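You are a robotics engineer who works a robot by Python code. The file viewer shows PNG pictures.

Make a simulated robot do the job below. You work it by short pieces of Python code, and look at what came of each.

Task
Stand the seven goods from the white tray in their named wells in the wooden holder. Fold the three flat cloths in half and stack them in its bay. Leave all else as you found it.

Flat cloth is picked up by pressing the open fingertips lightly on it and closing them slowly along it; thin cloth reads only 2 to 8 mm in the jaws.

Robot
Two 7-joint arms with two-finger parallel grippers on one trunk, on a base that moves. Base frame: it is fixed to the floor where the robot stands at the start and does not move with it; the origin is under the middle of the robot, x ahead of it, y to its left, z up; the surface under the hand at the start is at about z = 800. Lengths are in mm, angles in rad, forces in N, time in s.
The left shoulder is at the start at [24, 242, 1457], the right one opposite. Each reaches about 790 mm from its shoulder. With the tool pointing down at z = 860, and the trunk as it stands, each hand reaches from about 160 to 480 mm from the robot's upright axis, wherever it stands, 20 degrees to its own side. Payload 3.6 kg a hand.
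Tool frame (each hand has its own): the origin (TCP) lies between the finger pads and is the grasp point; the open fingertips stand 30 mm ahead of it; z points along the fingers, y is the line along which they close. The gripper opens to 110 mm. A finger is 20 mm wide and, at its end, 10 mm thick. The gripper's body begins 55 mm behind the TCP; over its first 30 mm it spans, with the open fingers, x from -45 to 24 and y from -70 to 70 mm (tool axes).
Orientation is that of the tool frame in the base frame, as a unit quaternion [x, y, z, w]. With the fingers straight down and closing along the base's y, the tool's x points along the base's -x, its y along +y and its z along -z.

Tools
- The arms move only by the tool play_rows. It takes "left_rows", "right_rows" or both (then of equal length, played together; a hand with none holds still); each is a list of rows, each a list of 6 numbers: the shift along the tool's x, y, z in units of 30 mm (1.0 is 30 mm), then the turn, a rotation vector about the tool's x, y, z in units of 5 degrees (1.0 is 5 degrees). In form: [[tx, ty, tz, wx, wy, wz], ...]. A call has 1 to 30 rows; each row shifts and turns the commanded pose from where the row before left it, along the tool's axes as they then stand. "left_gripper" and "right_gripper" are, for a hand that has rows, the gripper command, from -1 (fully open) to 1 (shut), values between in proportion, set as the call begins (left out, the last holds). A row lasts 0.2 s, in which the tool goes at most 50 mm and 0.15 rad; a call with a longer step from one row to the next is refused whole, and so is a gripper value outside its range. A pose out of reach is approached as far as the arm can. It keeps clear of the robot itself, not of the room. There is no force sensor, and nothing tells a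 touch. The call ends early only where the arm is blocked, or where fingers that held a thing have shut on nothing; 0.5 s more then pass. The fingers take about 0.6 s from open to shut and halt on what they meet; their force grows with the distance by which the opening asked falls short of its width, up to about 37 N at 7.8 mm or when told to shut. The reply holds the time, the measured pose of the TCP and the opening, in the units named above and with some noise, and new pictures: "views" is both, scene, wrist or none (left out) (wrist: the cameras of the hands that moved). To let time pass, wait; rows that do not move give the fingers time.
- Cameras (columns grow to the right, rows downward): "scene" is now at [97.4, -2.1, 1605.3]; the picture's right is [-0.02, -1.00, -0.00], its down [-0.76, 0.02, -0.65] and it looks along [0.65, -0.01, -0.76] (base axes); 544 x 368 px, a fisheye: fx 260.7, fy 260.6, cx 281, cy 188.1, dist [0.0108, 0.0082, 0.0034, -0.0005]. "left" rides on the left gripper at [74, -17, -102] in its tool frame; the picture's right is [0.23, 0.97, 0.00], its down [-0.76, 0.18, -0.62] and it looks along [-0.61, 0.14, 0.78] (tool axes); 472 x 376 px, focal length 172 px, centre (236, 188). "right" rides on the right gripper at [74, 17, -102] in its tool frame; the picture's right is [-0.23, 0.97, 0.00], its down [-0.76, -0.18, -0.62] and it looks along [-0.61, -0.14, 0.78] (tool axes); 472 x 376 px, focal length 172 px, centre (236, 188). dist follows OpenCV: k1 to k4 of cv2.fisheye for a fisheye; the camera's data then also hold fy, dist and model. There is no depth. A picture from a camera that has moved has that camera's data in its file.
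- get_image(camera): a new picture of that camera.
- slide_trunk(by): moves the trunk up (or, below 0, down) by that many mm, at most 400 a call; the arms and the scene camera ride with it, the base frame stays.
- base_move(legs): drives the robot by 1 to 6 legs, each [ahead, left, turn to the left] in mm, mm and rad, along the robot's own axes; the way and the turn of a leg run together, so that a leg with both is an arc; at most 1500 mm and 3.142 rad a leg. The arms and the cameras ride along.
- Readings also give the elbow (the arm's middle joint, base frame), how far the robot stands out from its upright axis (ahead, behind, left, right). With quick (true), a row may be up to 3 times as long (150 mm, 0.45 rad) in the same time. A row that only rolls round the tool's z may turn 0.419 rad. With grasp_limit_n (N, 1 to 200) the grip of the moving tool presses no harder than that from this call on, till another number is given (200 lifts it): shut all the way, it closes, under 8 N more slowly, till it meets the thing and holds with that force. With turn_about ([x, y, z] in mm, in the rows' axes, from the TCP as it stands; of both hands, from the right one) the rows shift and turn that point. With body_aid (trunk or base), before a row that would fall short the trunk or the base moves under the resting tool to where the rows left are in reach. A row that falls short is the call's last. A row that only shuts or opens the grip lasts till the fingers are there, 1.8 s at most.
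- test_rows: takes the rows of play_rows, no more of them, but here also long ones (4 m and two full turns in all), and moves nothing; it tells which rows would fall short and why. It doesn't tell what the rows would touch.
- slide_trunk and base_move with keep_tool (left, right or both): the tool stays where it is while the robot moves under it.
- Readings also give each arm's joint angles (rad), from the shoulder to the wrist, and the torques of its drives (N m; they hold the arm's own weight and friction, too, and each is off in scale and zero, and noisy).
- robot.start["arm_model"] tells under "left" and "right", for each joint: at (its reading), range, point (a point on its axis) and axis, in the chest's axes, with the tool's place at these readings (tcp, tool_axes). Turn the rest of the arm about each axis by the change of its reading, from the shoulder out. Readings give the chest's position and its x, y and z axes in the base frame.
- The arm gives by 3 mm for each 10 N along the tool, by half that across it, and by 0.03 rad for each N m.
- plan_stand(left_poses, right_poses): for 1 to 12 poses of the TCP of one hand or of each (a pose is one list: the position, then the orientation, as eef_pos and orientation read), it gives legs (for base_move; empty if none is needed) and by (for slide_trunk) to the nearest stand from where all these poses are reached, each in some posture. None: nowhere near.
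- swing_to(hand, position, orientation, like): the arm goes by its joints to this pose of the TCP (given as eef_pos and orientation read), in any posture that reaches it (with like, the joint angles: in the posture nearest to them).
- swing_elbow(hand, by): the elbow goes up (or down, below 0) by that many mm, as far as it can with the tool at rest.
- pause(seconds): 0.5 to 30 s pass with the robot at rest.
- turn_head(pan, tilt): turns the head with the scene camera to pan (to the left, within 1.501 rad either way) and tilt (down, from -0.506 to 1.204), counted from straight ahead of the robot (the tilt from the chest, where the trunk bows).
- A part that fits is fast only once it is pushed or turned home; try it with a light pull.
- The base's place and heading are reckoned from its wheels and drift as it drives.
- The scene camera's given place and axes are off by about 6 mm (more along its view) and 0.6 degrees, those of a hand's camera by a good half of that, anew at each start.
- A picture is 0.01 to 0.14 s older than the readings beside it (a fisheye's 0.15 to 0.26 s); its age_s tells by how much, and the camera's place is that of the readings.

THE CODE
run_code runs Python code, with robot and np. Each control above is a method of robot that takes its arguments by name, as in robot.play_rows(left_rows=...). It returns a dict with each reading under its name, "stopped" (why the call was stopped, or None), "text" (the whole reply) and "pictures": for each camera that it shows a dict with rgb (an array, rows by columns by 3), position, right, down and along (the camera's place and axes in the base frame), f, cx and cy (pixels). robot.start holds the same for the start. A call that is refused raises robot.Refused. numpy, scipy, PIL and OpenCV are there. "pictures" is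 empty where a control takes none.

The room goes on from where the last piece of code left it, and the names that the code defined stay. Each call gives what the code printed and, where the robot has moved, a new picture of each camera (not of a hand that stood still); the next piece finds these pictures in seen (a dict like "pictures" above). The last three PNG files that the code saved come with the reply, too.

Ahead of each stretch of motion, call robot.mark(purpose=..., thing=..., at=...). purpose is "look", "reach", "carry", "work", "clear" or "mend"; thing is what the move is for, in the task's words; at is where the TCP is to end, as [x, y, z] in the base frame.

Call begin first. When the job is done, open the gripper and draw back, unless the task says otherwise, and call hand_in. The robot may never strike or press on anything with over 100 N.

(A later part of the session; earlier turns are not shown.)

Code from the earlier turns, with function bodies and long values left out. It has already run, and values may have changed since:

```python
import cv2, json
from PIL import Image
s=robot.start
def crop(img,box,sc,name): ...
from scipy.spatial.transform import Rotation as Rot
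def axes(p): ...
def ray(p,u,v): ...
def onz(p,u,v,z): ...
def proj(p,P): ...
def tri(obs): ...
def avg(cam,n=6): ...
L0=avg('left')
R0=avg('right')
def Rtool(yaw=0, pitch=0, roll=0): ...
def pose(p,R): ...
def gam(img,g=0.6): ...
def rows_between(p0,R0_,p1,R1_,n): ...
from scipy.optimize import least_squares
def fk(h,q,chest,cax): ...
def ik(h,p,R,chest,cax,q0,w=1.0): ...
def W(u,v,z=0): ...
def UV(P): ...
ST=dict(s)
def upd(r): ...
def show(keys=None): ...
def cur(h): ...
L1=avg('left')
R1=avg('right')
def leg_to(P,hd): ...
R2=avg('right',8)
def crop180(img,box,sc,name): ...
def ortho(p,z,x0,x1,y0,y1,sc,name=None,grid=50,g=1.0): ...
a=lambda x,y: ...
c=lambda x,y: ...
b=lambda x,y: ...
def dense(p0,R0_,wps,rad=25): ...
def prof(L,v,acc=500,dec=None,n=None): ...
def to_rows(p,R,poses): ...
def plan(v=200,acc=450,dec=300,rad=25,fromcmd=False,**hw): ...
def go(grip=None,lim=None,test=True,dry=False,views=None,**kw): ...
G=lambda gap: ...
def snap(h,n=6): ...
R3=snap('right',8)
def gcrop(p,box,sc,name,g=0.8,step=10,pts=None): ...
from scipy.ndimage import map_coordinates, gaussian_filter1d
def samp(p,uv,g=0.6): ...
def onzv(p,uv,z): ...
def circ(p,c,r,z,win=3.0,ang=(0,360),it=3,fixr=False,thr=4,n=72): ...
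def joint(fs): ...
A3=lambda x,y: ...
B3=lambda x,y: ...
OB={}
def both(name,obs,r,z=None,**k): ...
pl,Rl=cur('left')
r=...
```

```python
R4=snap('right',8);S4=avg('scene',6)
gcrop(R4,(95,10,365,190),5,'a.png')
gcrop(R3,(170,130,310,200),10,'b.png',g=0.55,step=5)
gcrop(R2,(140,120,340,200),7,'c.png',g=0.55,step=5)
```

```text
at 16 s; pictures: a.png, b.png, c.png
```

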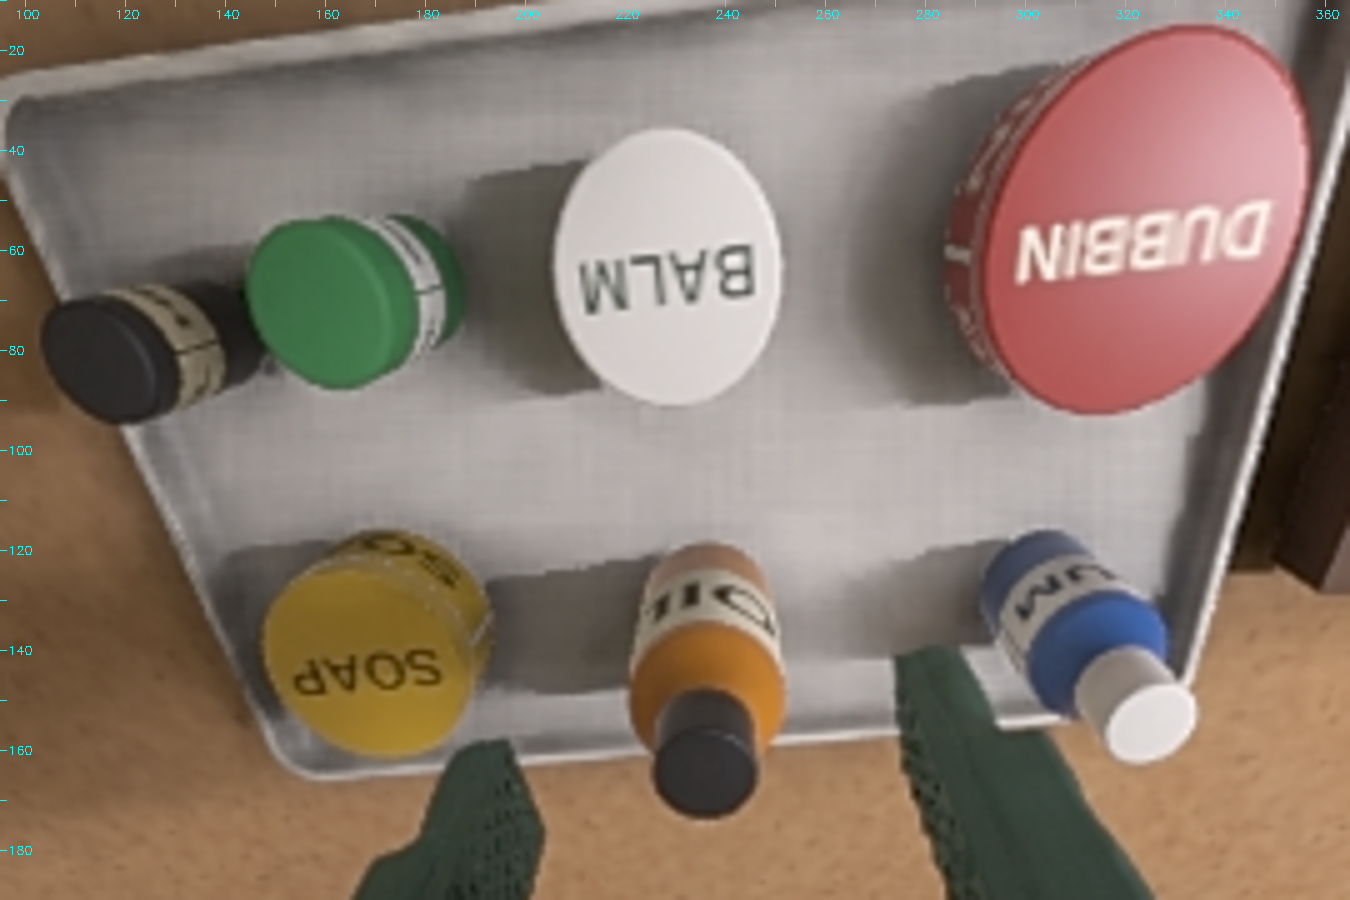

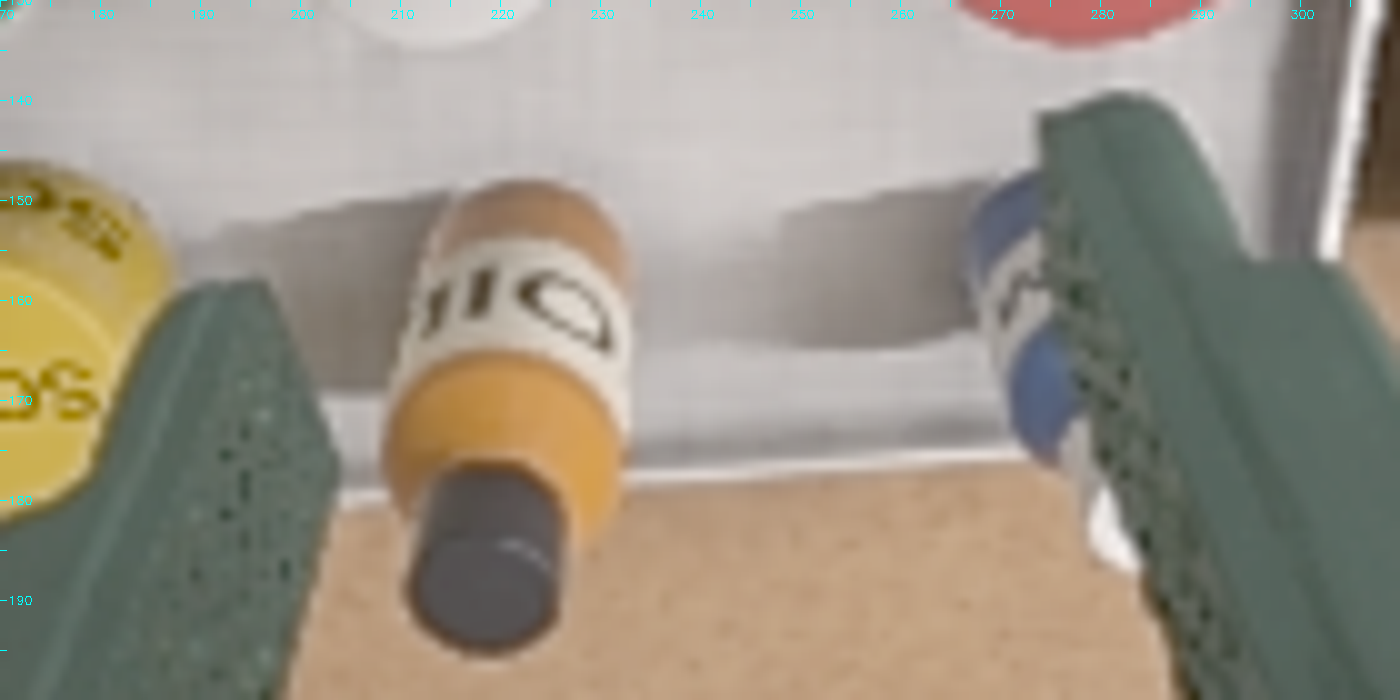

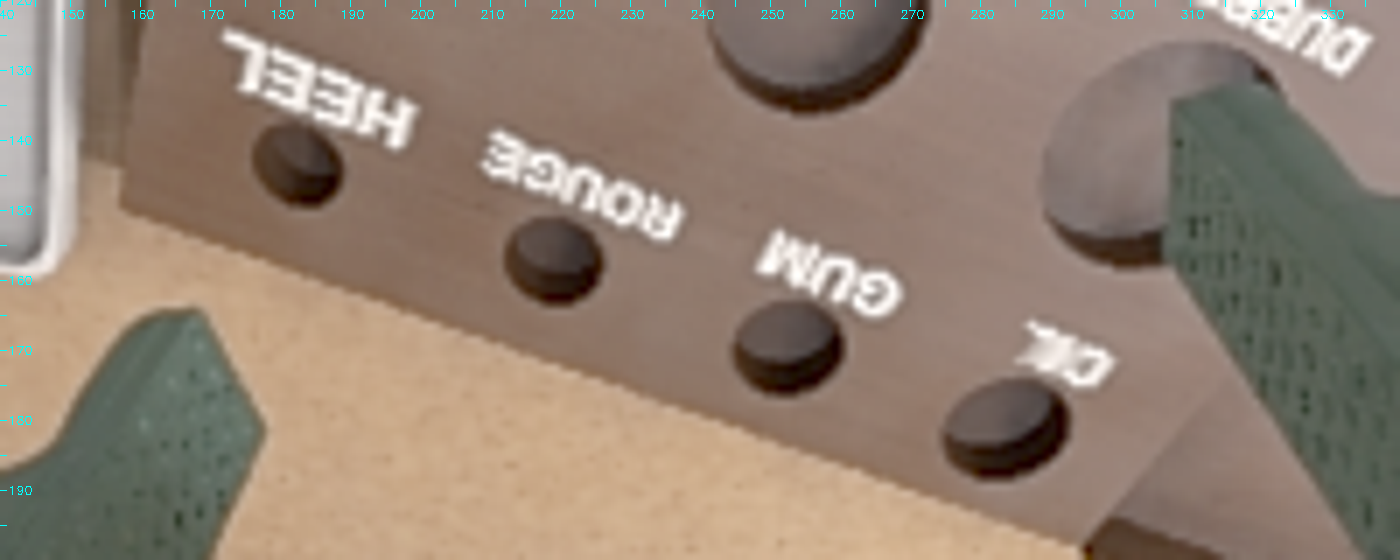

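```python
A4=lambda x,y:(R4,95+x/5,10+y/5)
both('DUBBIN',[A4(1140,220)],28.5,z=847)
both('BALM',[A4(668,265)],20.6,z=853)
both('OIL',[A4(704,770)],10.5,z=897,win=2)
both('GUM',[A4(1150,722)],9.3,z=882,win=2)
both('wHEEL',[(R4,406,101)],11,z=836)
FING={'right':[(60.4,-1,1,196.5,158.0),(60.4,-1,-1,204.0,176.5),(60.4,1,1,273.8,141.4),(109.8,-1,1,168.3,163.8),(109.8,-1,-1,178.0,181.8),(109.8,1,1,307.3,134.3),(109.8,1,-1,306.3,156.5)]}
def nomcam(p): return dict(position=p['R'].T@(p['position']-p['tcp']),ax=axes(p)@p['R'])
NOM={'right':nomcam(R3)};print(NOM)
def corr(p,m,d=None):
    q=dict(p);A=axes(p);q['position']=p['position']+A.T@m[:3];A2=Rot.from_rotvec(np.radians(m[3:6])).as_matrix().T@A
    if d is not None:
        q['position']=q['position']+d[:3];A2=A2@Rot.from_rotvec(np.radians(d[3:6])).as_matrix().T
    q['right'],q['down'],q['along']=A2
    if len(m)>6: q['f']=p['f']*(1+m[6]/100)
    return q
def toolcam(h,m):
    n=NOM[h];return corr(dict(position=n['position'],right=n['ax'][0],down=n['ax'][1],along=n['ax'][2],f=171.8,cx=236.,cy=188.),m)
def bundle(fsig=0.01,verbose=True):
    names=[k for k in OB];views=[]
    for k in names:
        for q in OB[k]:
            if not any(q['p'] is v for v in views): views.append(q['p'])
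    vi=lambda p:[i for i,v in enumerate(views) if v is p][0]
    nv=len(views)
    x0=np.r_[np.zeros(9),np.zeros(6*nv),np.concatenate([[*OB[k][0]['c'],OB[k][0]['z'],OB[k][0]['r']] for k in names])]
    def f(x):
        m=x[:7];d=x[9:9+6*nv].reshape(nv,6);C=x[9+6*nv:].reshape(-1,4);res=[m/[3.5,3.5,8,.35,.35,.35,fsig],x[7:9]/[.7,.7],(d/[1.2,1.2,1.2,.15,.15,.15]).ravel()]
        cams=[corr(v,m,d[i]) for i,v in enumerate(views)]
        for k,cc in zip(names,C):
            for q in OB[k]:
                res.append((np.linalg.norm(onzv(cams[vi(q['p'])],q['uv'],cc[2])[:,:2]-cc[:2],axis=1)-cc[3])/0.3*np.sqrt(6/len(q['uv'])))
            if k[0]=='w': res.append([(cc[2]-C[names.index('wBALM')][2])/0.2])
            res.append([(cc[2]-OB[k][0]['z'])/30])
        tc=toolcam('right',m)
        for gp,sy,sx,u,v in FING['right']: res.append((proj(tc,[sx*(10+x[8]),sy*(gp/2+x[7]),30])-[u,v])/0.5)
        return np.concatenate(res)
    o=least_squares(f,x0);x=o.x
    if verbose:
        print('cost',round(o.cost,1),'mount',np.round(x[:9],2));print(np.round(x[9:9+6*nv].reshape(nv,6),2))
        for k,cc in zip(names,x[9+6*nv:].reshape(-1,4)): print(k,np.round(cc,1))
    return x[:7],dict(zip(names,x[9+6*nv:].reshape(-1,4)))
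bundle(5);MR,CC=bundle()
print('cloth corner',tri([(corr(R3,MR),134,45),(corr(R0,MR),284,189),(corr(R1,MR),291.5,207)]))
gcrop(L1,(140,125,340,205),7,'c.png',g=0.55,step=5)
```

```text
DUBBIN [(array([738. , -82.4]), np.float64(28.2), 58)] (array([736.5, -82.2, 845.9,  28.6]), 1.4)
BALM [(array([ 745.8, -170.2]), np.float64(20.8), 72)] (array([ 744.8, -170.3,  852.8,   20.9]), 1.02)
OIL [(array([ 824.8, -160.8]), np.float64(10.8), 58)] (array([ 822.7, -160.9,  897.7,   11. ]), 1.48)
GUM [(array([818.4, -65.6]), np.float64(9.3), 71)] (array([811.9, -70.9, 889.9,   9. ]), 1.69)
wHEEL [(array([773.6,  28.1]), np.float64(11.0), 72)] (array([772.3,  29. , 834.9,  10.9]), 1.35)
{'right': {'position': array([  74.32341425,   18.20640147, -101.34523689]), 'ax': array([[-0.22591818,  0.97419287,  0.00101599],
       [-0.76194682, -0.17616881, -0.6231839 ],
       [-0.60699776, -0.14153533,  0.78199072]])}}
cost 58.4 mount [-0.86  0.61  9.87 -0.01 -0.08 -0.15  0.07  0.89 -0.56]
[[ 1.24 -0.6   1.18  0.06 -0.04  0.  ]
 [-0.54  0.32 -0.57 -0.09  0.   -0.01]
 [-0.7   0.28 -0.51 -0.04  0.06  0.06]]
wBALM [694.2  34.3 825.2  21.7]
wHEEL [779.5  29.2 825.2  11. ]
wROUGE [775.8  96.  825.2  13. ]
wGUM [772.  164.  825.3  15.5]
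wSOAP [689.2 124.2 825.2  25.7]
wOIL [768.3 233.9 825.2  18.4]
DUBBIN [743.7 -83.  837.7  28.5]
BALM [ 751.7 -171.1  845.3   20.8]
OIL [ 829.9 -161.5  890.5   10.6]
GUM [819.8 -71.2 882.    8.9]
SOAP [ 806.1 -228.2  880.8   18.6]
cost 58.4 mount [-0.87  0.64  9.97  0.   -0.07 -0.15  0.    0.89 -0.56]
[[ 1.24 -0.59  1.17  0.06 -0.04  0.  ]
 [-0.53  0.32 -0.57 -0.09  0.01 -0.01]
 [-0.71  0.28 -0.5  -0.04  0.06  0.06]]
wBALM [694.1  34.3 825.3  21.7]
wHEEL [779.4  29.2 825.2  11. ]
wROUGE [775.7  96.  825.3  13. ]
wGUM [771.9 164.  825.4  15.5]
wSOAP [689.2 124.2 825.3  25.7]
wOIL [768.2 233.9 825.3  18.4]
DUBBIN [743.6 -83.  837.7  28.5]
BALM [ 751.7 -171.1  845.3   20.8]
OIL [ 829.9 -161.5  890.6   10.6]
GUM [819.7 -71.2 882.1   8.9]
SOAP [ 806.1 -228.3  880.7   18.6]
cloth corner (array([ 681.99955816, -265.57228088,  798.81124386]), [array([ 1.3, -1. ]), array([0.2, 0.4]), array([-0.8,  0.1])])
at 16 s; pictures: c.png
```

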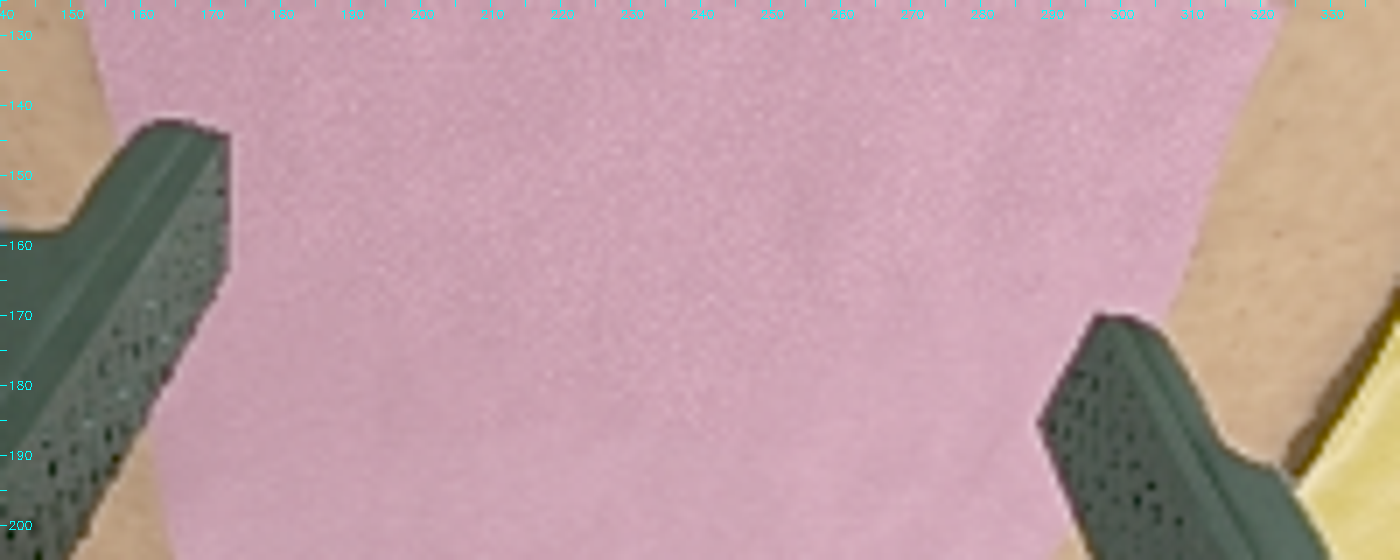

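```python
for p in (R0,L0):
    h='right' if p is R0 else 'left'
    p['tcp']=np.array(s[h+'_eef_pos']);p['R']=Rot.from_quat(s[h+'_orientation']).as_matrix()
print([np.round(nomcam(p)['position'],1) for p in(R0,R2,R3,R4,L0)])
axm=np.mean([nomcam(p)['ax'] for p in(R0,R2,R3,R4)],0);U_,_,V_=np.linalg.svd(axm)
NOM['right']=dict(position=np.array([74,17.1,-101.8]),ax=U_@V_);print(NOM)
OB.pop('SOAP')
both('SOAP',[A4(373,655)],24,z=858,win=2.5);both('SOAP',[A3(435,792)],24,z=858,win=2.5)
both('wDUBBIN',[(R2,308,142)],29,z=833)
MR,CC=bundle()
c2,c3,c4=[corr(p,MR) for p in(R2,R3,R4)]
def ring(c,r,z,n=60): A=np.linspace(0,2*np.pi,n);return np.c_[c[0]+r*np.cos(A),c[1]+r*np.sin(A),np.full(n,z)]
def facing(p,c,half=70):
    a0=np.degrees(np.arctan2(p['position'][1]-c[1],p['position'][0]-c[0]));return (a0-half,a0+half)
def arcfit(c,r,z,views,half=75,away=False,win=3):
    fs=[]
    for p in views:
        an=np.array(facing(p,c,half))+(180 if away else 0);fs.append(circ(p,c,r,z,ang=an,win=win,it=2,n=40,thr=2.5))
    f=lambda x:np.concatenate([np.linalg.norm(onzv(q['p'],q['uv'],x[0])[:,:2]-c[:2],axis=1)-x[1] for q in fs])
    o=least_squares(f,[z,r],loss='soft_l1',f_scale=.4);return np.round(o.x,1),round(float(np.std(o.fun)),2),[(np.round(q['c'],1),round(q['r'],1),q['n']) for q in fs]
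print('oil',arcfit(CC['OIL'],16,802,[c2,c3,c4]))
print('gum',arcfit(CC['GUM'],13,802,[c2,c4]))
print('balm',arcfit(CC['BALM'],19.5,802,[c2,c3]))
print('soap',arcfit(CC['SOAP'],23.5,802,[c3,c4]))
print('floor balm well',arcfit(CC['wBALM'],21.7,808,[c3],away=True,half=60))
print('floor soap well',arcfit(CC['wSOAP'],25.7,808,[c2],away=True,half=60))
print('floor oil well',arcfit(CC['wOIL'],18.4,808,[c2],away=True,half=60))
print('rouge',tri([(c3,)+A3(388,482)[1:],(c4,)+A4(317,302)[1:]]),'heel',tri([(c3,)+A3(172,522)[1:],(c4,)+A4(98,362)[1:]]))
```

```text
[array([  74.5,   18.3, -101.5]), array([  73.6,   18.2, -101.6]), array([  74.3,   18.2, -101.3]), array([  73.9,   18.4, -101.6]), array([  73.8,  -17.1, -101.9])]
{'right': {'position': array([  74. ,   17.1, -101.8]), 'ax': array([[-0.22697492,  0.97389981,  0.00124277],
       [-0.76204395, -0.17680538, -0.62291963],
       [-0.60644159, -0.14233418,  0.78228485]])}}
SOAP [(array([ 820.5, -238.7]), np.float64(25.5), 32)] 
SOAP [(array([ 819.3, -240.4]), np.float64(22.1), 43)] (array([ 822.8, -240.5,  853.5,   24.6]), 1.59)
wDUBBIN [(array([675.7, 217.3]), np.float64(29.5), 55)] 
cost 184.9 mount [-0.06  0.16  9.53  0.05  0.04 -0.15  0.    1.04 -0.54]
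[[ 1.79 -2.19  1.01  0.01 -0.13  0.02]
 [-1.59  1.48 -0.44 -0.21 -0.29  0.06]
 [-0.21  0.71 -0.47  0.19  0.45 -0.03]]
wBALM [692.9  33.5 829.2  21.4]
wHEEL [777.   28.7 829.2  10.9]
wROUGE [773.2  94.5 829.3  12.8]
wGUM [769.3 161.5 829.3  15.2]
wSOAP [687.8 122.1 829.2  25.3]
wOIL [765.5 230.4 829.2  18.2]
DUBBIN [741.8 -82.  841.5  28.1]
BALM [ 749.9 -168.6  849.1   20.5]
OIL [ 826.8 -159.3  893.6   10.5]
GUM [817.2 -70.6 884.6   8.8]
SOAP [ 820.5 -233.7  859.    23.2]
wDUBBIN [682.5 215.9 829.2  29.3]
oil (array([798. ,  15.4]), 1.29, [(array([ 825.4, -158.7]), np.float64(17.6), 40), (array([ 828.7, -160.1]), np.float64(17.5), 39), (array([ 829.9, -160.5]), np.float64(18.0), 36)])
gum (array([798.8,  13.6]), 1.51, [(array([816. , -69.6]), np.float64(14.3), 40), (array([820.6, -70.1]), np.float64(15.1), 38)])
balm (array([802.3,  20.2]), 1.36, [(array([ 749.8, -165.7]), np.float64(17.4), 34), (array([ 755.4, -171.3]), np.float64(22.2), 19)])
soap (array([795.5,  21.4]), 1.39, [(array([ 815.5, -229.1]), np.float64(18.6), 12), (array([ 819.2, -235. ]), np.float64(23.6), 19)])
floor balm well (array([807.7,  23.3]), 1.64, [(array([696.2,  38.8]), np.float64(17.5), 37)])
floor soap well (array([786.4,  34.4]), 2.07, [(array([685.1, 124.5]), np.float64(26.2), 40)])
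floor oil well (array([796.,  29.]), 1.93, [(array([763.3, 233.8]), np.float64(18.4), 39)])
rouge (array([ 756.40713508, -231.28907823,  857.99330719]), [array([-0.1,  0.1]), array([ 0.1, -0.2])]) heel (array([ 768.06921008, -277.26739485,  849.8867766 ]), [array([-0.9,  0.2]), array([ 1.2, -0.2])])
at 16 s; pictures: none, as the robot has not moved
```

```python
NOM['right']['position']=np.array([74.05,18.3,-101.5])
OB.pop('SOAP');MR,CC=bundle(verbose=False)
c2,c3,c4=[corr(p,MR) for p in(R2,R3,R4)]
print('soap',tri([(c3,)+A3(437,792)[1:],(c4,)+A4(373,655)[1:]]))
print({k:np.round(v,1) for k,v in CC.items()})
ortho(c4,847,700,880,-330,-30,5,'a.png',grid=10,g=.7)
ortho(c3,825.3,640,820,-20,200,5,'b.png',grid=10,g=.5)
print('oil',arcfit(CC['OIL'],16.5,802,[c2,c3,c4],win=2))
print('gum',arcfit(CC['GUM'],13.5,802,[c2,c4],win=2))
M=np.vstack([ring(CC['OIL'],16.5,801),ring(CC['OIL'],16.5,862),ring(CC['OIL'],10.6,890.6),ring(CC['OIL'],10.6,872),ring(CC['GUM'],13.5,801),ring(CC['GUM'],13.5,857),ring(CC['GUM'],8.9,882),ring(CC['DUBBIN'],27.5,801),ring(CC['BALM'],19.7,801)])
gcrop(R2,(0,30,160,170),9,'c.png',pts=proj(c2,M))
```

```text
soap (array([ 827.22304422, -241.52401988,  846.97813094]), [array([0.6, 0.2]), array([-0.7, -0.3])])
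{'wBALM': array([694. ,  34.1, 825.3,  21.7]), 'wHEEL': array([779.3,  29. , 825.3,  11. ]), 'wROUGE': array([775.6,  95.8, 825.4,  13. ]), 'wGUM': array([771.7, 163.8, 825.4,  15.5]), 'wSOAP': array([689. , 123.9, 825.3,  25.6]), 'wOIL': array([767.9, 233.7, 825.3,  18.4]), 'DUBBIN': array([743.5, -83.1, 837.8,  28.5]), 'BALM': array([ 751.6, -171.1,  845.4,   20.8]), 'OIL': array([ 829.7, -161.5,  890.7,   10.6]), 'GUM': array([819.5, -71.3, 882.2,   8.9]), 'wDUBBIN': array([683.7, 219. , 825.3,  29.7])}
oil (array([798. ,  16.6]), 0.74, [(array([ 827.1, -160.2]), np.float64(17.6), 40), (array([ 829.5, -161.5]), np.float64(17.5), 39), (array([ 830.6, -161.9]), np.float64(18.0), 35)])
gum (array([798.2,  13.4]), 1.0, [(array([817.4, -70.7]), np.float64(14.2), 40), (array([821.3, -71.5]), np.float64(15.1), 39)])
at 16 s; pictures: a.png, b.png, c.png
```

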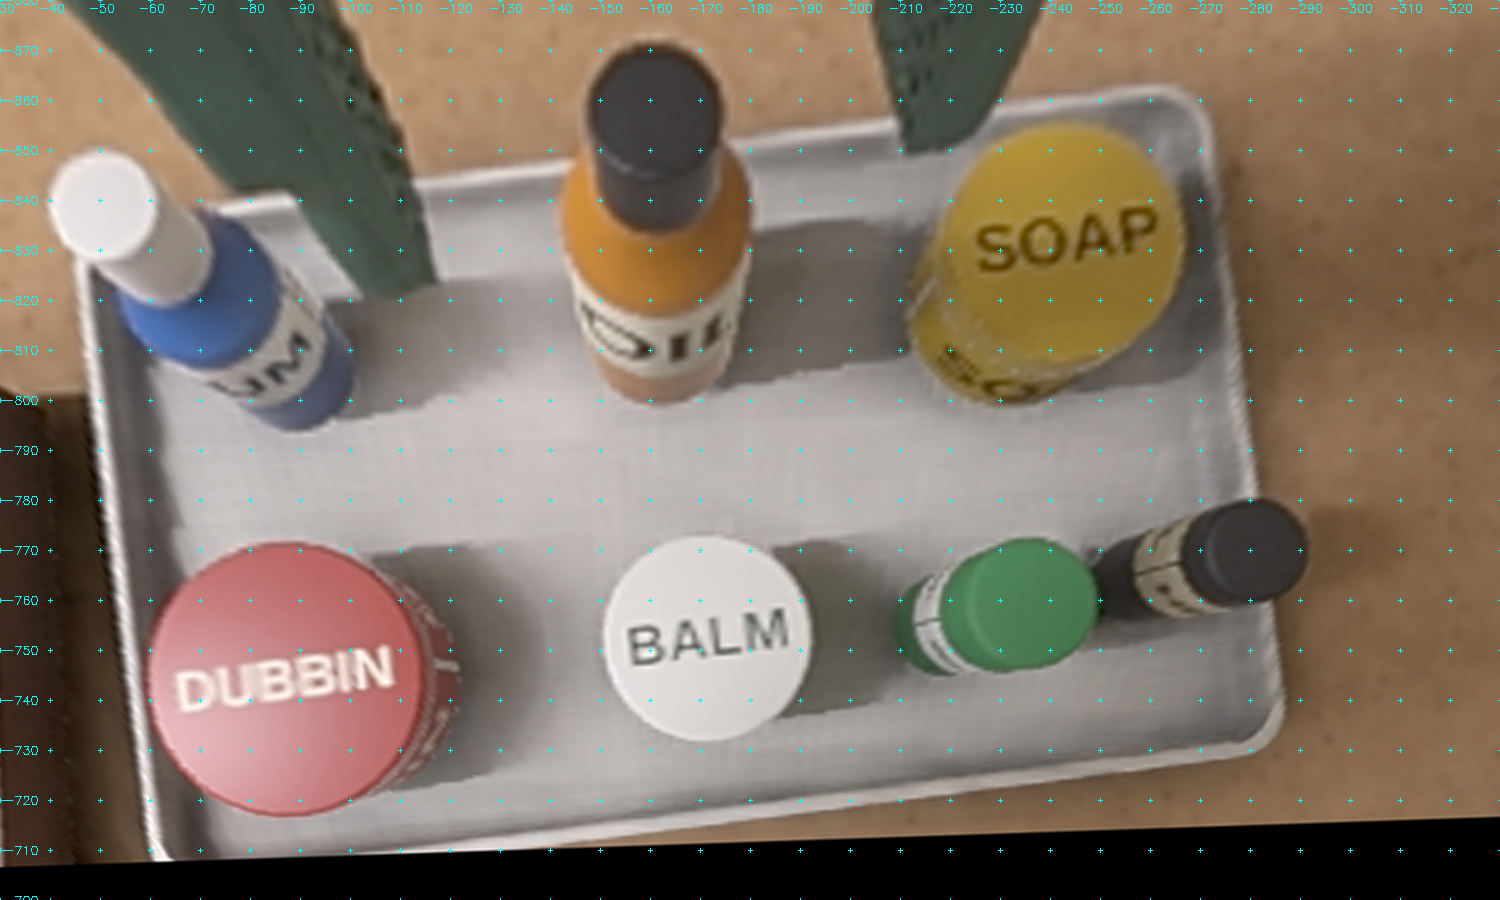

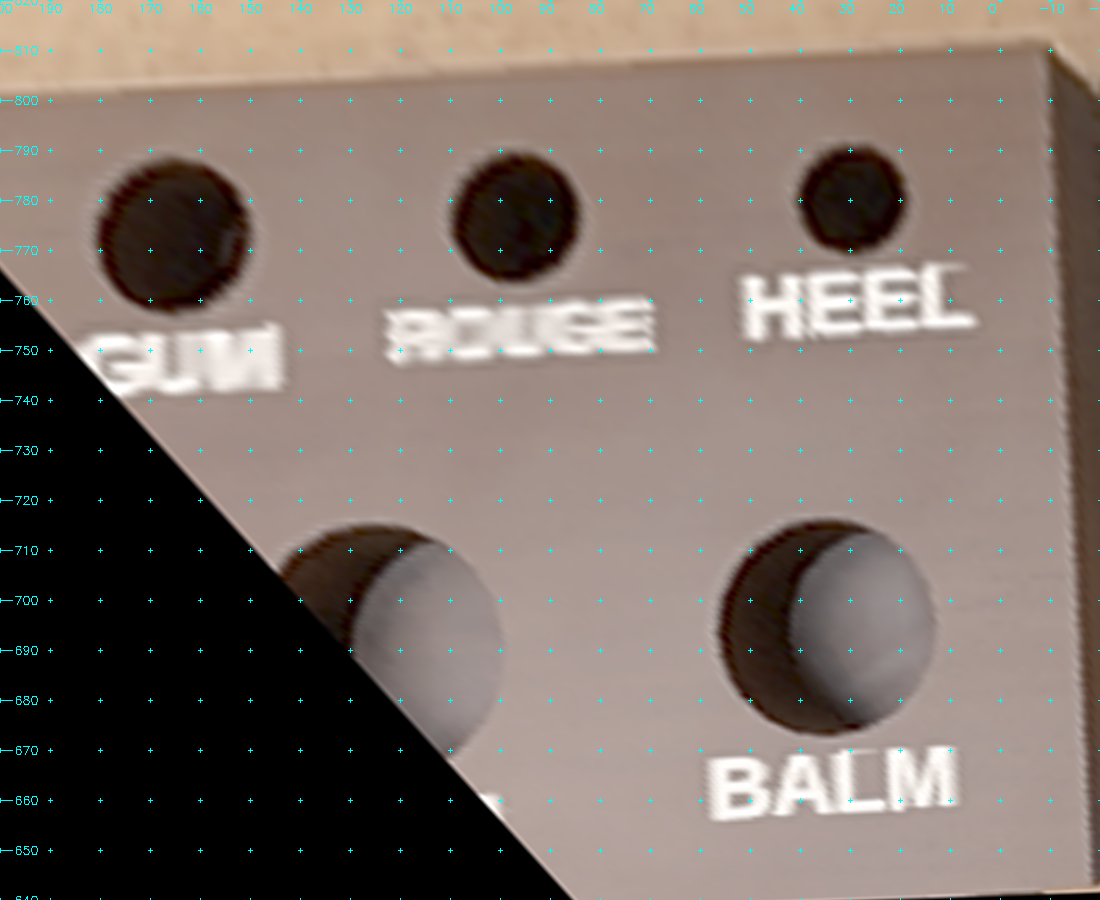

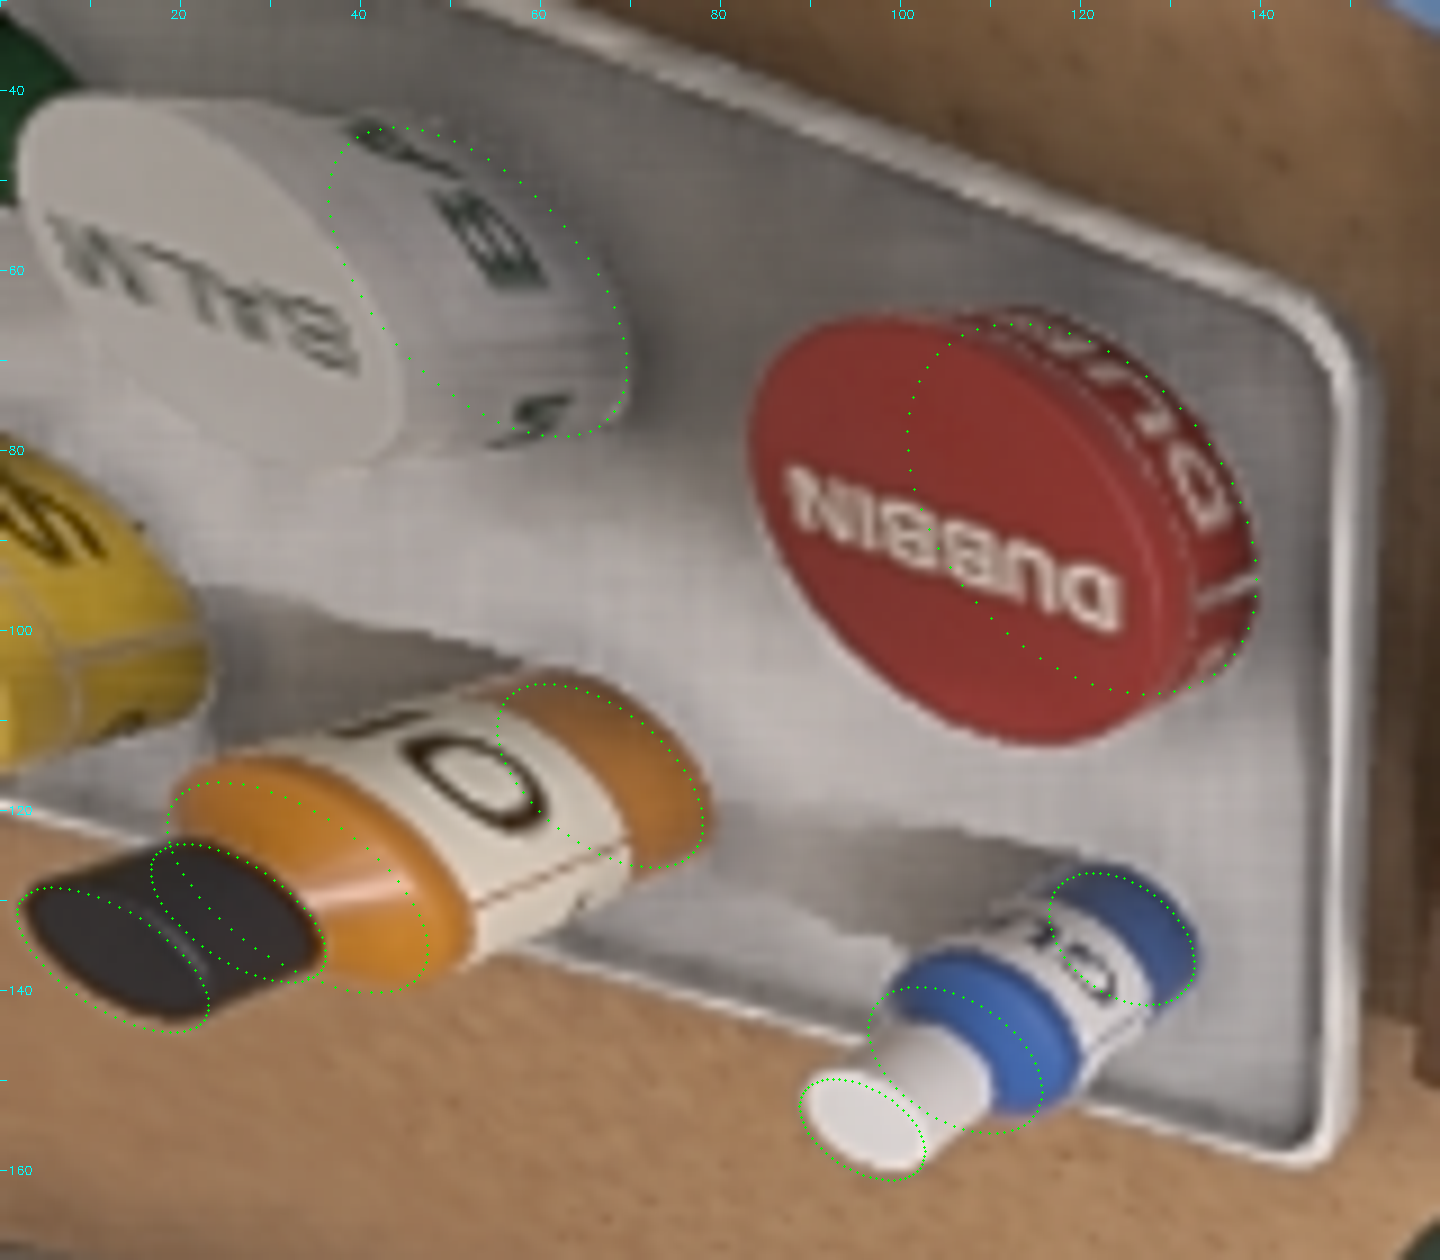

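```python
YAW=15
robot.mark(purpose='reach',thing='oil bottle',at=[830.3,-161.8,868])
r=go(right=[((830.3,-161.8,900),Rtool(YAW)),((830.3,-161.8,868),Rtool(YAW))],v=150,dec=200)
R5=snap('right',6);c5=corr(R5,MR)
def held_overlay(p,name,rings,box=(170,90,330,230),sc=8,g=.7):
    gcrop(p,box,sc,name,g=g,pts=proj(p,np.vstack([ring(*x) for x in rings])))
o=(830.3,-161.8)
held_overlay(c5,'a.png',[(o,17,799.5),(o,17,858),(o,10.6,891)],box=(170,120,330,270))
f=circ(c5,o,17,799.5,ang=facing(c5,o,80),fixr=True);print(f['c'],f['n'])
```

```text
right n 6 pos [ 831.4 -161.5  867.7] err [ 1.1  0.3 -0.3] rot [-0.   0.1 -0.1] gap 60.4 q [0.878, 0.304, 1.197, 1.161, 1.789, 2.126, 1.604] elb [576.0, -26.0, 1040.0]
[ 829.90378578 -161.88479254] 64
at 17 s; pictures: scene, right, a.png
```

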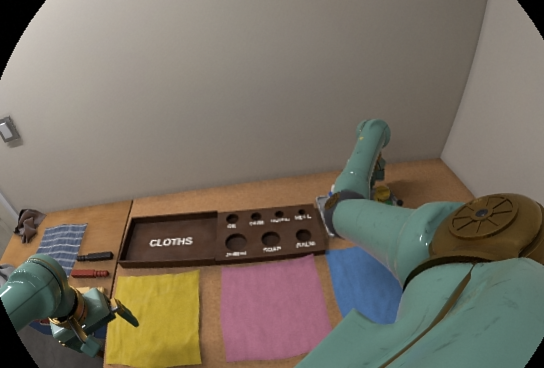

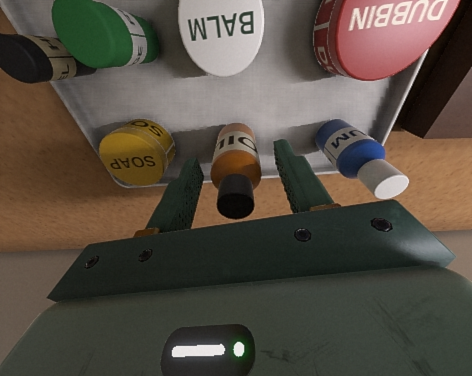

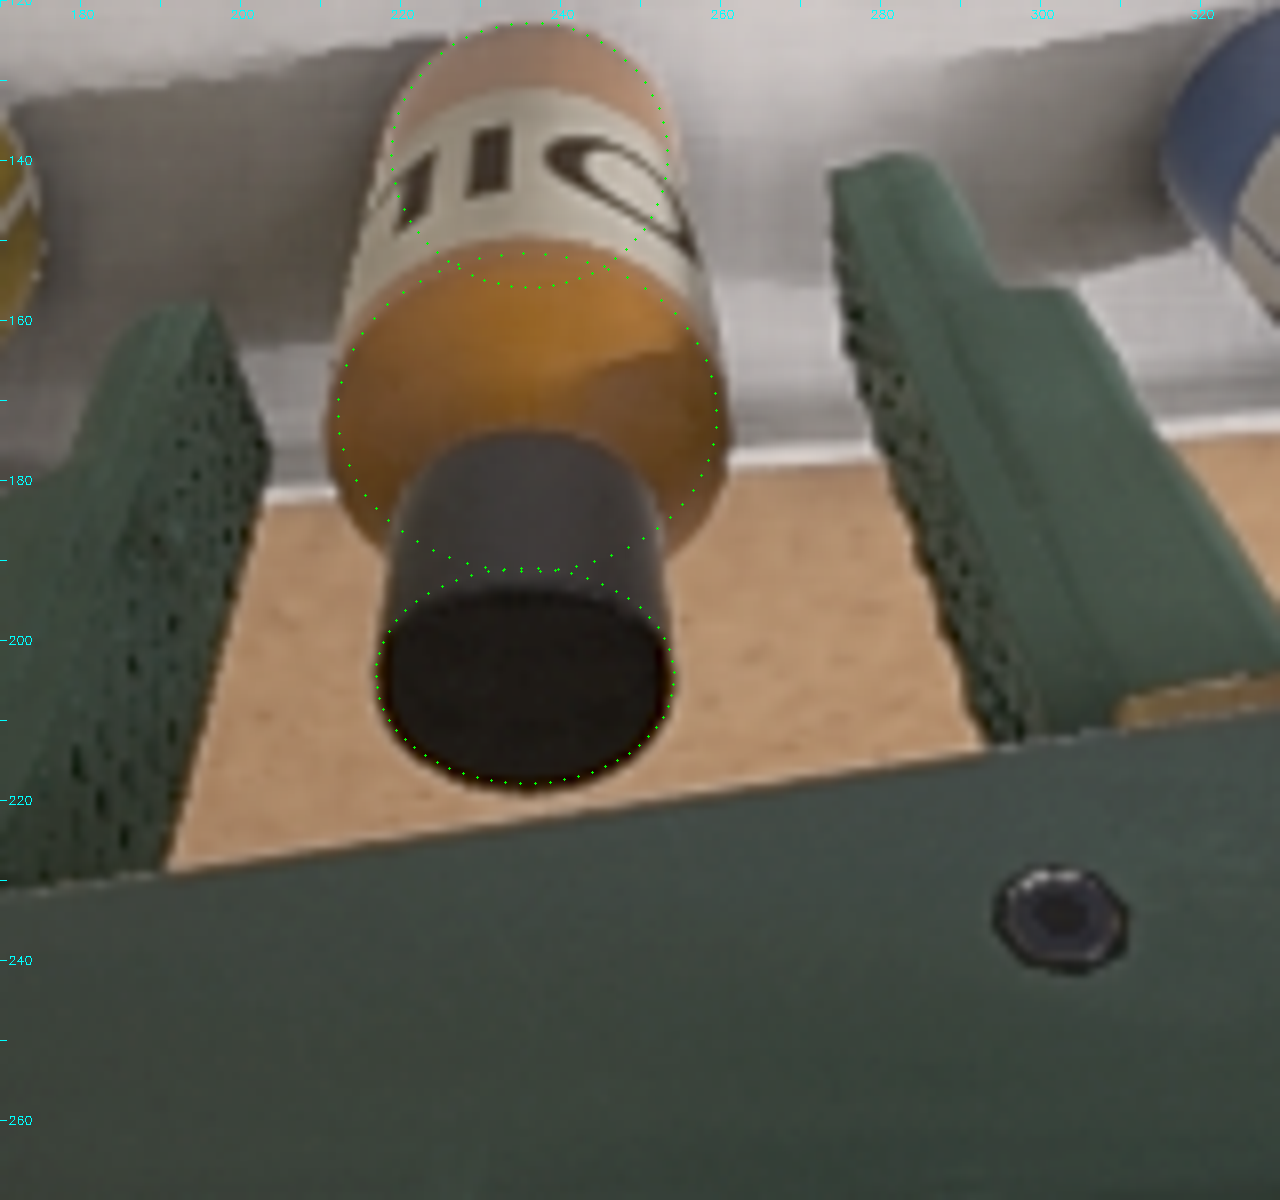

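```python
def grip(h,g,lim=None,n=1):
    kw={}
    for hh in ([h] if isinstance(h,str) else h): kw[hh+'_rows']=[[0]*6]*n;kw[hh+'_gripper']=float(g)
    if lim: kw['grasp_limit_n']=lim
    r=upd(robot.play_rows(**kw));print('gap',ST['left_finger_gap'],ST['right_finger_gap'],'t',ST['t']);return r
grip('right',1,15)
R6=snap('right',4);c6=corr(R6,MR);print(cur('right')[0])
ZF=799.5;ZH=825.3
hb=cur('right')[0][2]-ZF;print('bottom below tcp',hb)
if 30<ST['right_finger_gap']<38:
    w=CC['wOIL'];p0=cur('right')[0]
    robot.mark(purpose='carry',thing='oil bottle to the OIL well',at=[float(w[0]),float(w[1]),float(805+hb)])
    r=go(right=[((p0[0],p0[1],972),Rtool(YAW)),((w[0]+10,w[1]-70,972),Rtool(YAW)),((w[0],w[1],ZH+hb+28),Rtool(YAW))],v=220,rad=40)
    R7=snap('right',8);c7=corr(R7,MR);t=R7['tcp']
    held_overlay(c7,'a.png',[(t,17.3,t[2]-hb),(w,w[3],ZH)],box=(180,80,300,190),sc=10,g=.6)
```

```text
gap 109.8 34.6 t 20.0
[ 830.4 -161.3  867.3]
bottom below tcp 67.79999999999995
right n 15 pos [767.3 233.4 921.7] err [-0.6 -0.3  0.6] rot [ 0.1 -0.1 -0.2] gap 34.6 q [1.009, -0.262, 0.639, 1.127, 1.669, 2.26, 2.323] elb [493.9, 143.9, 1068.9]
at 23 s; pictures: scene, right, a.png
```

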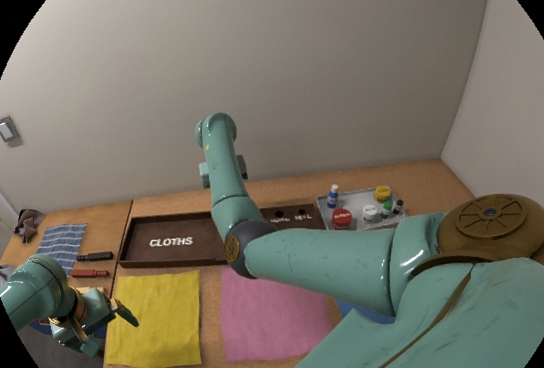

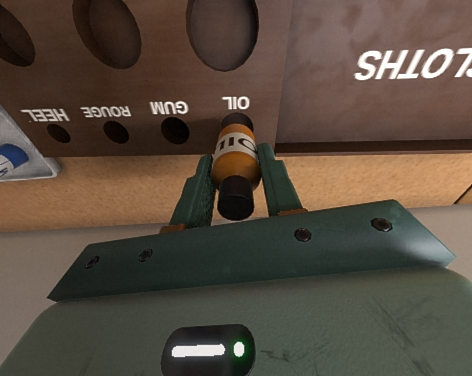

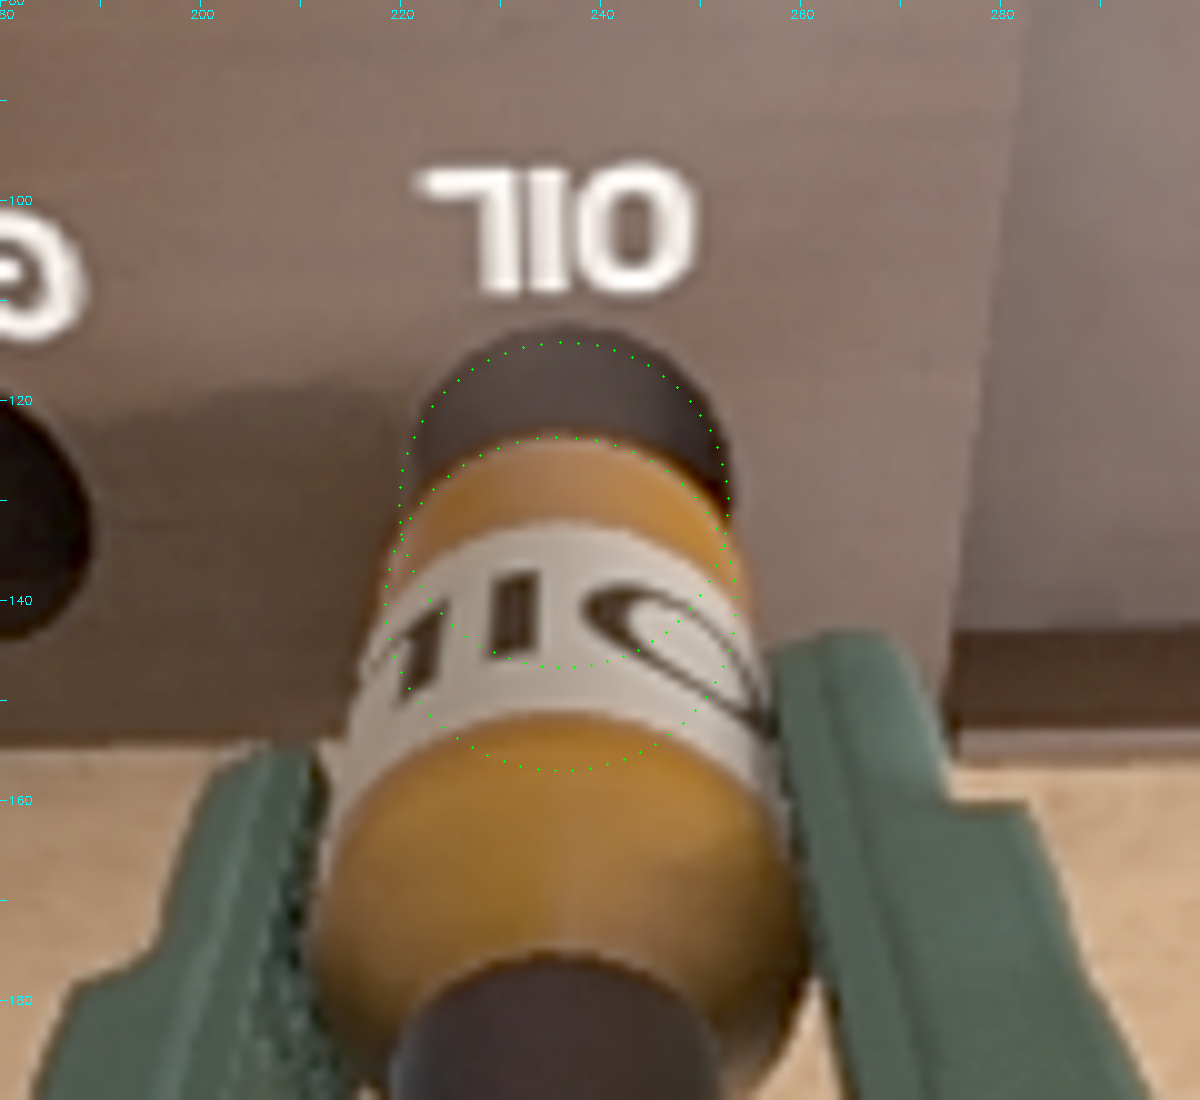

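```python
def addobs(name,praw,c,r,z,**k):
    q=circ(corr(praw,MR),c,r,z,**k);q['p']=praw;OB.setdefault(name,[]).append(q);print(name,np.round(q['c'],1),round(q['r'],2),q['n'],round(q['rms'],2));return q
for k in('wGUM','wROUGE','wHEEL','wSOAP','wDUBBIN'): addobs(k,R7,CC[k],CC[k][3],ZH)
addobs('wOIL',R7,CC['wOIL'],18.4,ZH,ang=facing(c7,CC['wOIL'],80),fixr=True)
addobs('GUM',R5,CC['GUM'],8.9,882.2,win=2)
for pr in(R2,R3,R4,R5): addobs('OIL_b',pr,CC['OIL'],17.4,ZF,ang=facing(pr,CC['OIL'],75),fixr=True,win=2.5)
for pr in(R2,R4,R5): addobs('GUM_b',pr,CC['GUM'],14.3,ZF,ang=facing(pr,CC['GUM'],75),fixr=True,win=2.5)
def bundle(verbose=True):
    views=[];idx={};x0=[]
    def P(key,val):
        if key not in idx: idx[key]=len(x0);x0.append(val)
        return idx[key]
    for i in range(8): P(('m',i),0)
    T=[]
    for k in OB:
        b=k.split('_')[0];q=OB[k][0]
        ii=[P((b,'x'),q['c'][0]),P((b,'y'),q['c'][1]),P('ZH' if k[0]=='w' else 'ZF' if k.endswith('_b') else (k,'z'),q['z']),P((k,'r'),q['r'])]
        for q in OB[k]:
            if not any(q['p'] is v for v in views): views.append(q['p'])
            T.append((k,ii,[i for i,v in enumerate(views) if v is q['p']][0],q['uv']))
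    n0=len(x0);nv=len(views);x0=np.r_[x0,np.zeros(6*nv)]
    def f(x):
        m=x[:6];d=x[n0:].reshape(nv,6);res=[m/[3.5,3.5,8,.35,.35,.35],x[6:8]/.7,(d/[1.2,1.2,1.2,.15,.15,.15]).ravel(),(x[8:n0]-x0[8:n0])/30]
        cams=[corr(v,m,d[i]) for i,v in enumerate(views)]
        for k,ii,j,uv in T:
            cc=x[ii];res.append((np.linalg.norm(onzv(cams[j],uv,cc[2])[:,:2]-cc[:2],axis=1)-cc[3])/0.3*np.sqrt(6/len(uv)))
        for k,r_ in RKNOWN.items():
            if (k,'r') in idx: res.append([(x[idx[k,'r']]-r_)/.15])
        tc=toolcam('right',m)
        for gp,sy,sx,u,v in FING['right']: res.append((proj(tc,[sx*(10+x[7]),sy*(gp/2+x[6]),30])-[u,v])/0.5)
        return np.concatenate(res)
    o=least_squares(f,x0);x=o.x
    C={k:x[ii] for k,ii,_,_ in T};D=x[n0:].reshape(nv,6)
    if verbose:
        print('cost',round(o.cost,1),'mount',np.round(x[:8],2))
        for v,d in zip(views,D): print(np.round(v['tcp']),np.round(d,2))
        for k,cc in C.items(): print(k,np.round(cc,2))
    for v,d in zip(views,D): v['d']=d
    return x[:6],C
RKNOWN={'OIL_b':17.45}
MR,CC=bundle()
def footcheck(praw,well,r,hbt,d=None):
    # hbt: foot below the told tcp
    p=corr(praw,MR,praw.get('d'));t=praw['tcp']+(praw['d'][:3] if 'd' in praw else 0)
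    f=circ(p,t,r,t[2]-hbt,ang=facing(p,t,75),fixr=True,win=2);f2=circ(p,f['c'],r,t[2]-hbt,ang=facing(p,t,80),win=1.5)
    w=CC[well];g=circ(p,w,w[3],w[2],ang=facing(p,w,80),fixr=True,win=2)
    print('foot',np.round(f['c'],2),f['n'],'free',np.round(f2['c'],2),round(f2['r'],2),'well',np.round(w[:2],2),np.round(g['c'],2),'need',np.round(g['c']-f['c'],2),'height',round(t[2]-hbt-w[2],1))
    held_overlay(p,'a.png',[(f['c'],r,t[2]-hbt),(g['c'],w[3],w[2])],box=(180,80,300,190),sc=10,g=.6)
    return g['c']-f['c']
hb=R5['tcp'][2]+R5['d'][2]-CC['OIL_b'][2];print('hb',hb)
dxy=footcheck(R7,'wOIL',17.45,hb)
```

```text
wGUM [770.2 165.2] 15.51 72 0.12
wROUGE [773.8  98.4] 13.12 72 0.14
wHEEL [777.3  32.6] 11.12 72 0.17
wSOAP [688.3 126. ] 25.53 53 0.11
wDUBBIN [683.2 219.6] 29.42 48 0.12
wOIL [766.1 234.1] 18.4 70 0.16
GUM [821.1 -70.7] 8.88 68 0.24
OIL_b [ 828.2 -161.5] 17.4 72 0.23
OIL_b [ 830.5 -161.5] 17.4 69 0.28
OIL_b [ 830.7 -161.7] 17.4 66 0.29
OIL_b [ 830.4 -161.9] 17.4 66 0.25
GUM_b [818.9 -71.7] 14.3 71 0.23
GUM_b [821.3 -71.2] 14.3 68 0.28
GUM_b [821.3 -70.6] 14.3 70 0.31
cost 93.7 mount [-0.95  0.27  9.85 -0.06 -0.04 -0.21  0.92 -0.55]
[ 688.   88. 1010.] [ 1.   -0.82  1.    0.03 -0.06 -0.01]
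[ 755. -140.  975.] [-0.52  0.47 -0.99 -0.08 -0.03 -0.01]
[ 811. -162.  946.] [-0.47  0.38 -0.93  0.04  0.11  0.05]
[767. 233. 922.] [ 0.44 -0.6   2.2  -0.12 -0.04 -0.03]
[ 831. -162.  868.] [-0.6   0.56 -1.23  0.05  0.03  0.08]
wBALM [693.91  33.85 825.51  21.66]
wHEEL [779.03  28.91 825.51  11.08]
wROUGE [775.33  95.63 825.51  13.07]
wGUM [771.53 163.45 825.51  15.53]
wSOAP [688.85 123.68 825.51  25.72]
wOIL [767.45 233.22 825.51  18.51]
DUBBIN [743.38 -83.1  838.12  28.42]
BALM [ 751.47 -170.79  845.94   20.75]
OIL [ 828.9  -161.14  891.36   10.58]
GUM [819.4  -71.55 882.3    8.84]
wDUBBIN [683.56 218.5  825.51  29.69]
OIL_b [ 828.9  -161.14  802.07   17.6 ]
GUM_b [819.4  -71.55 802.07  14.42]
hb 64.40334869700109
foot [766.79 232.76] 72 free [767.08 232.77] 17.69 well [767.45 233.22] [767.32 233.14] need [0.52 0.39] height 34.0
at 23 s; pictures: a.png
```

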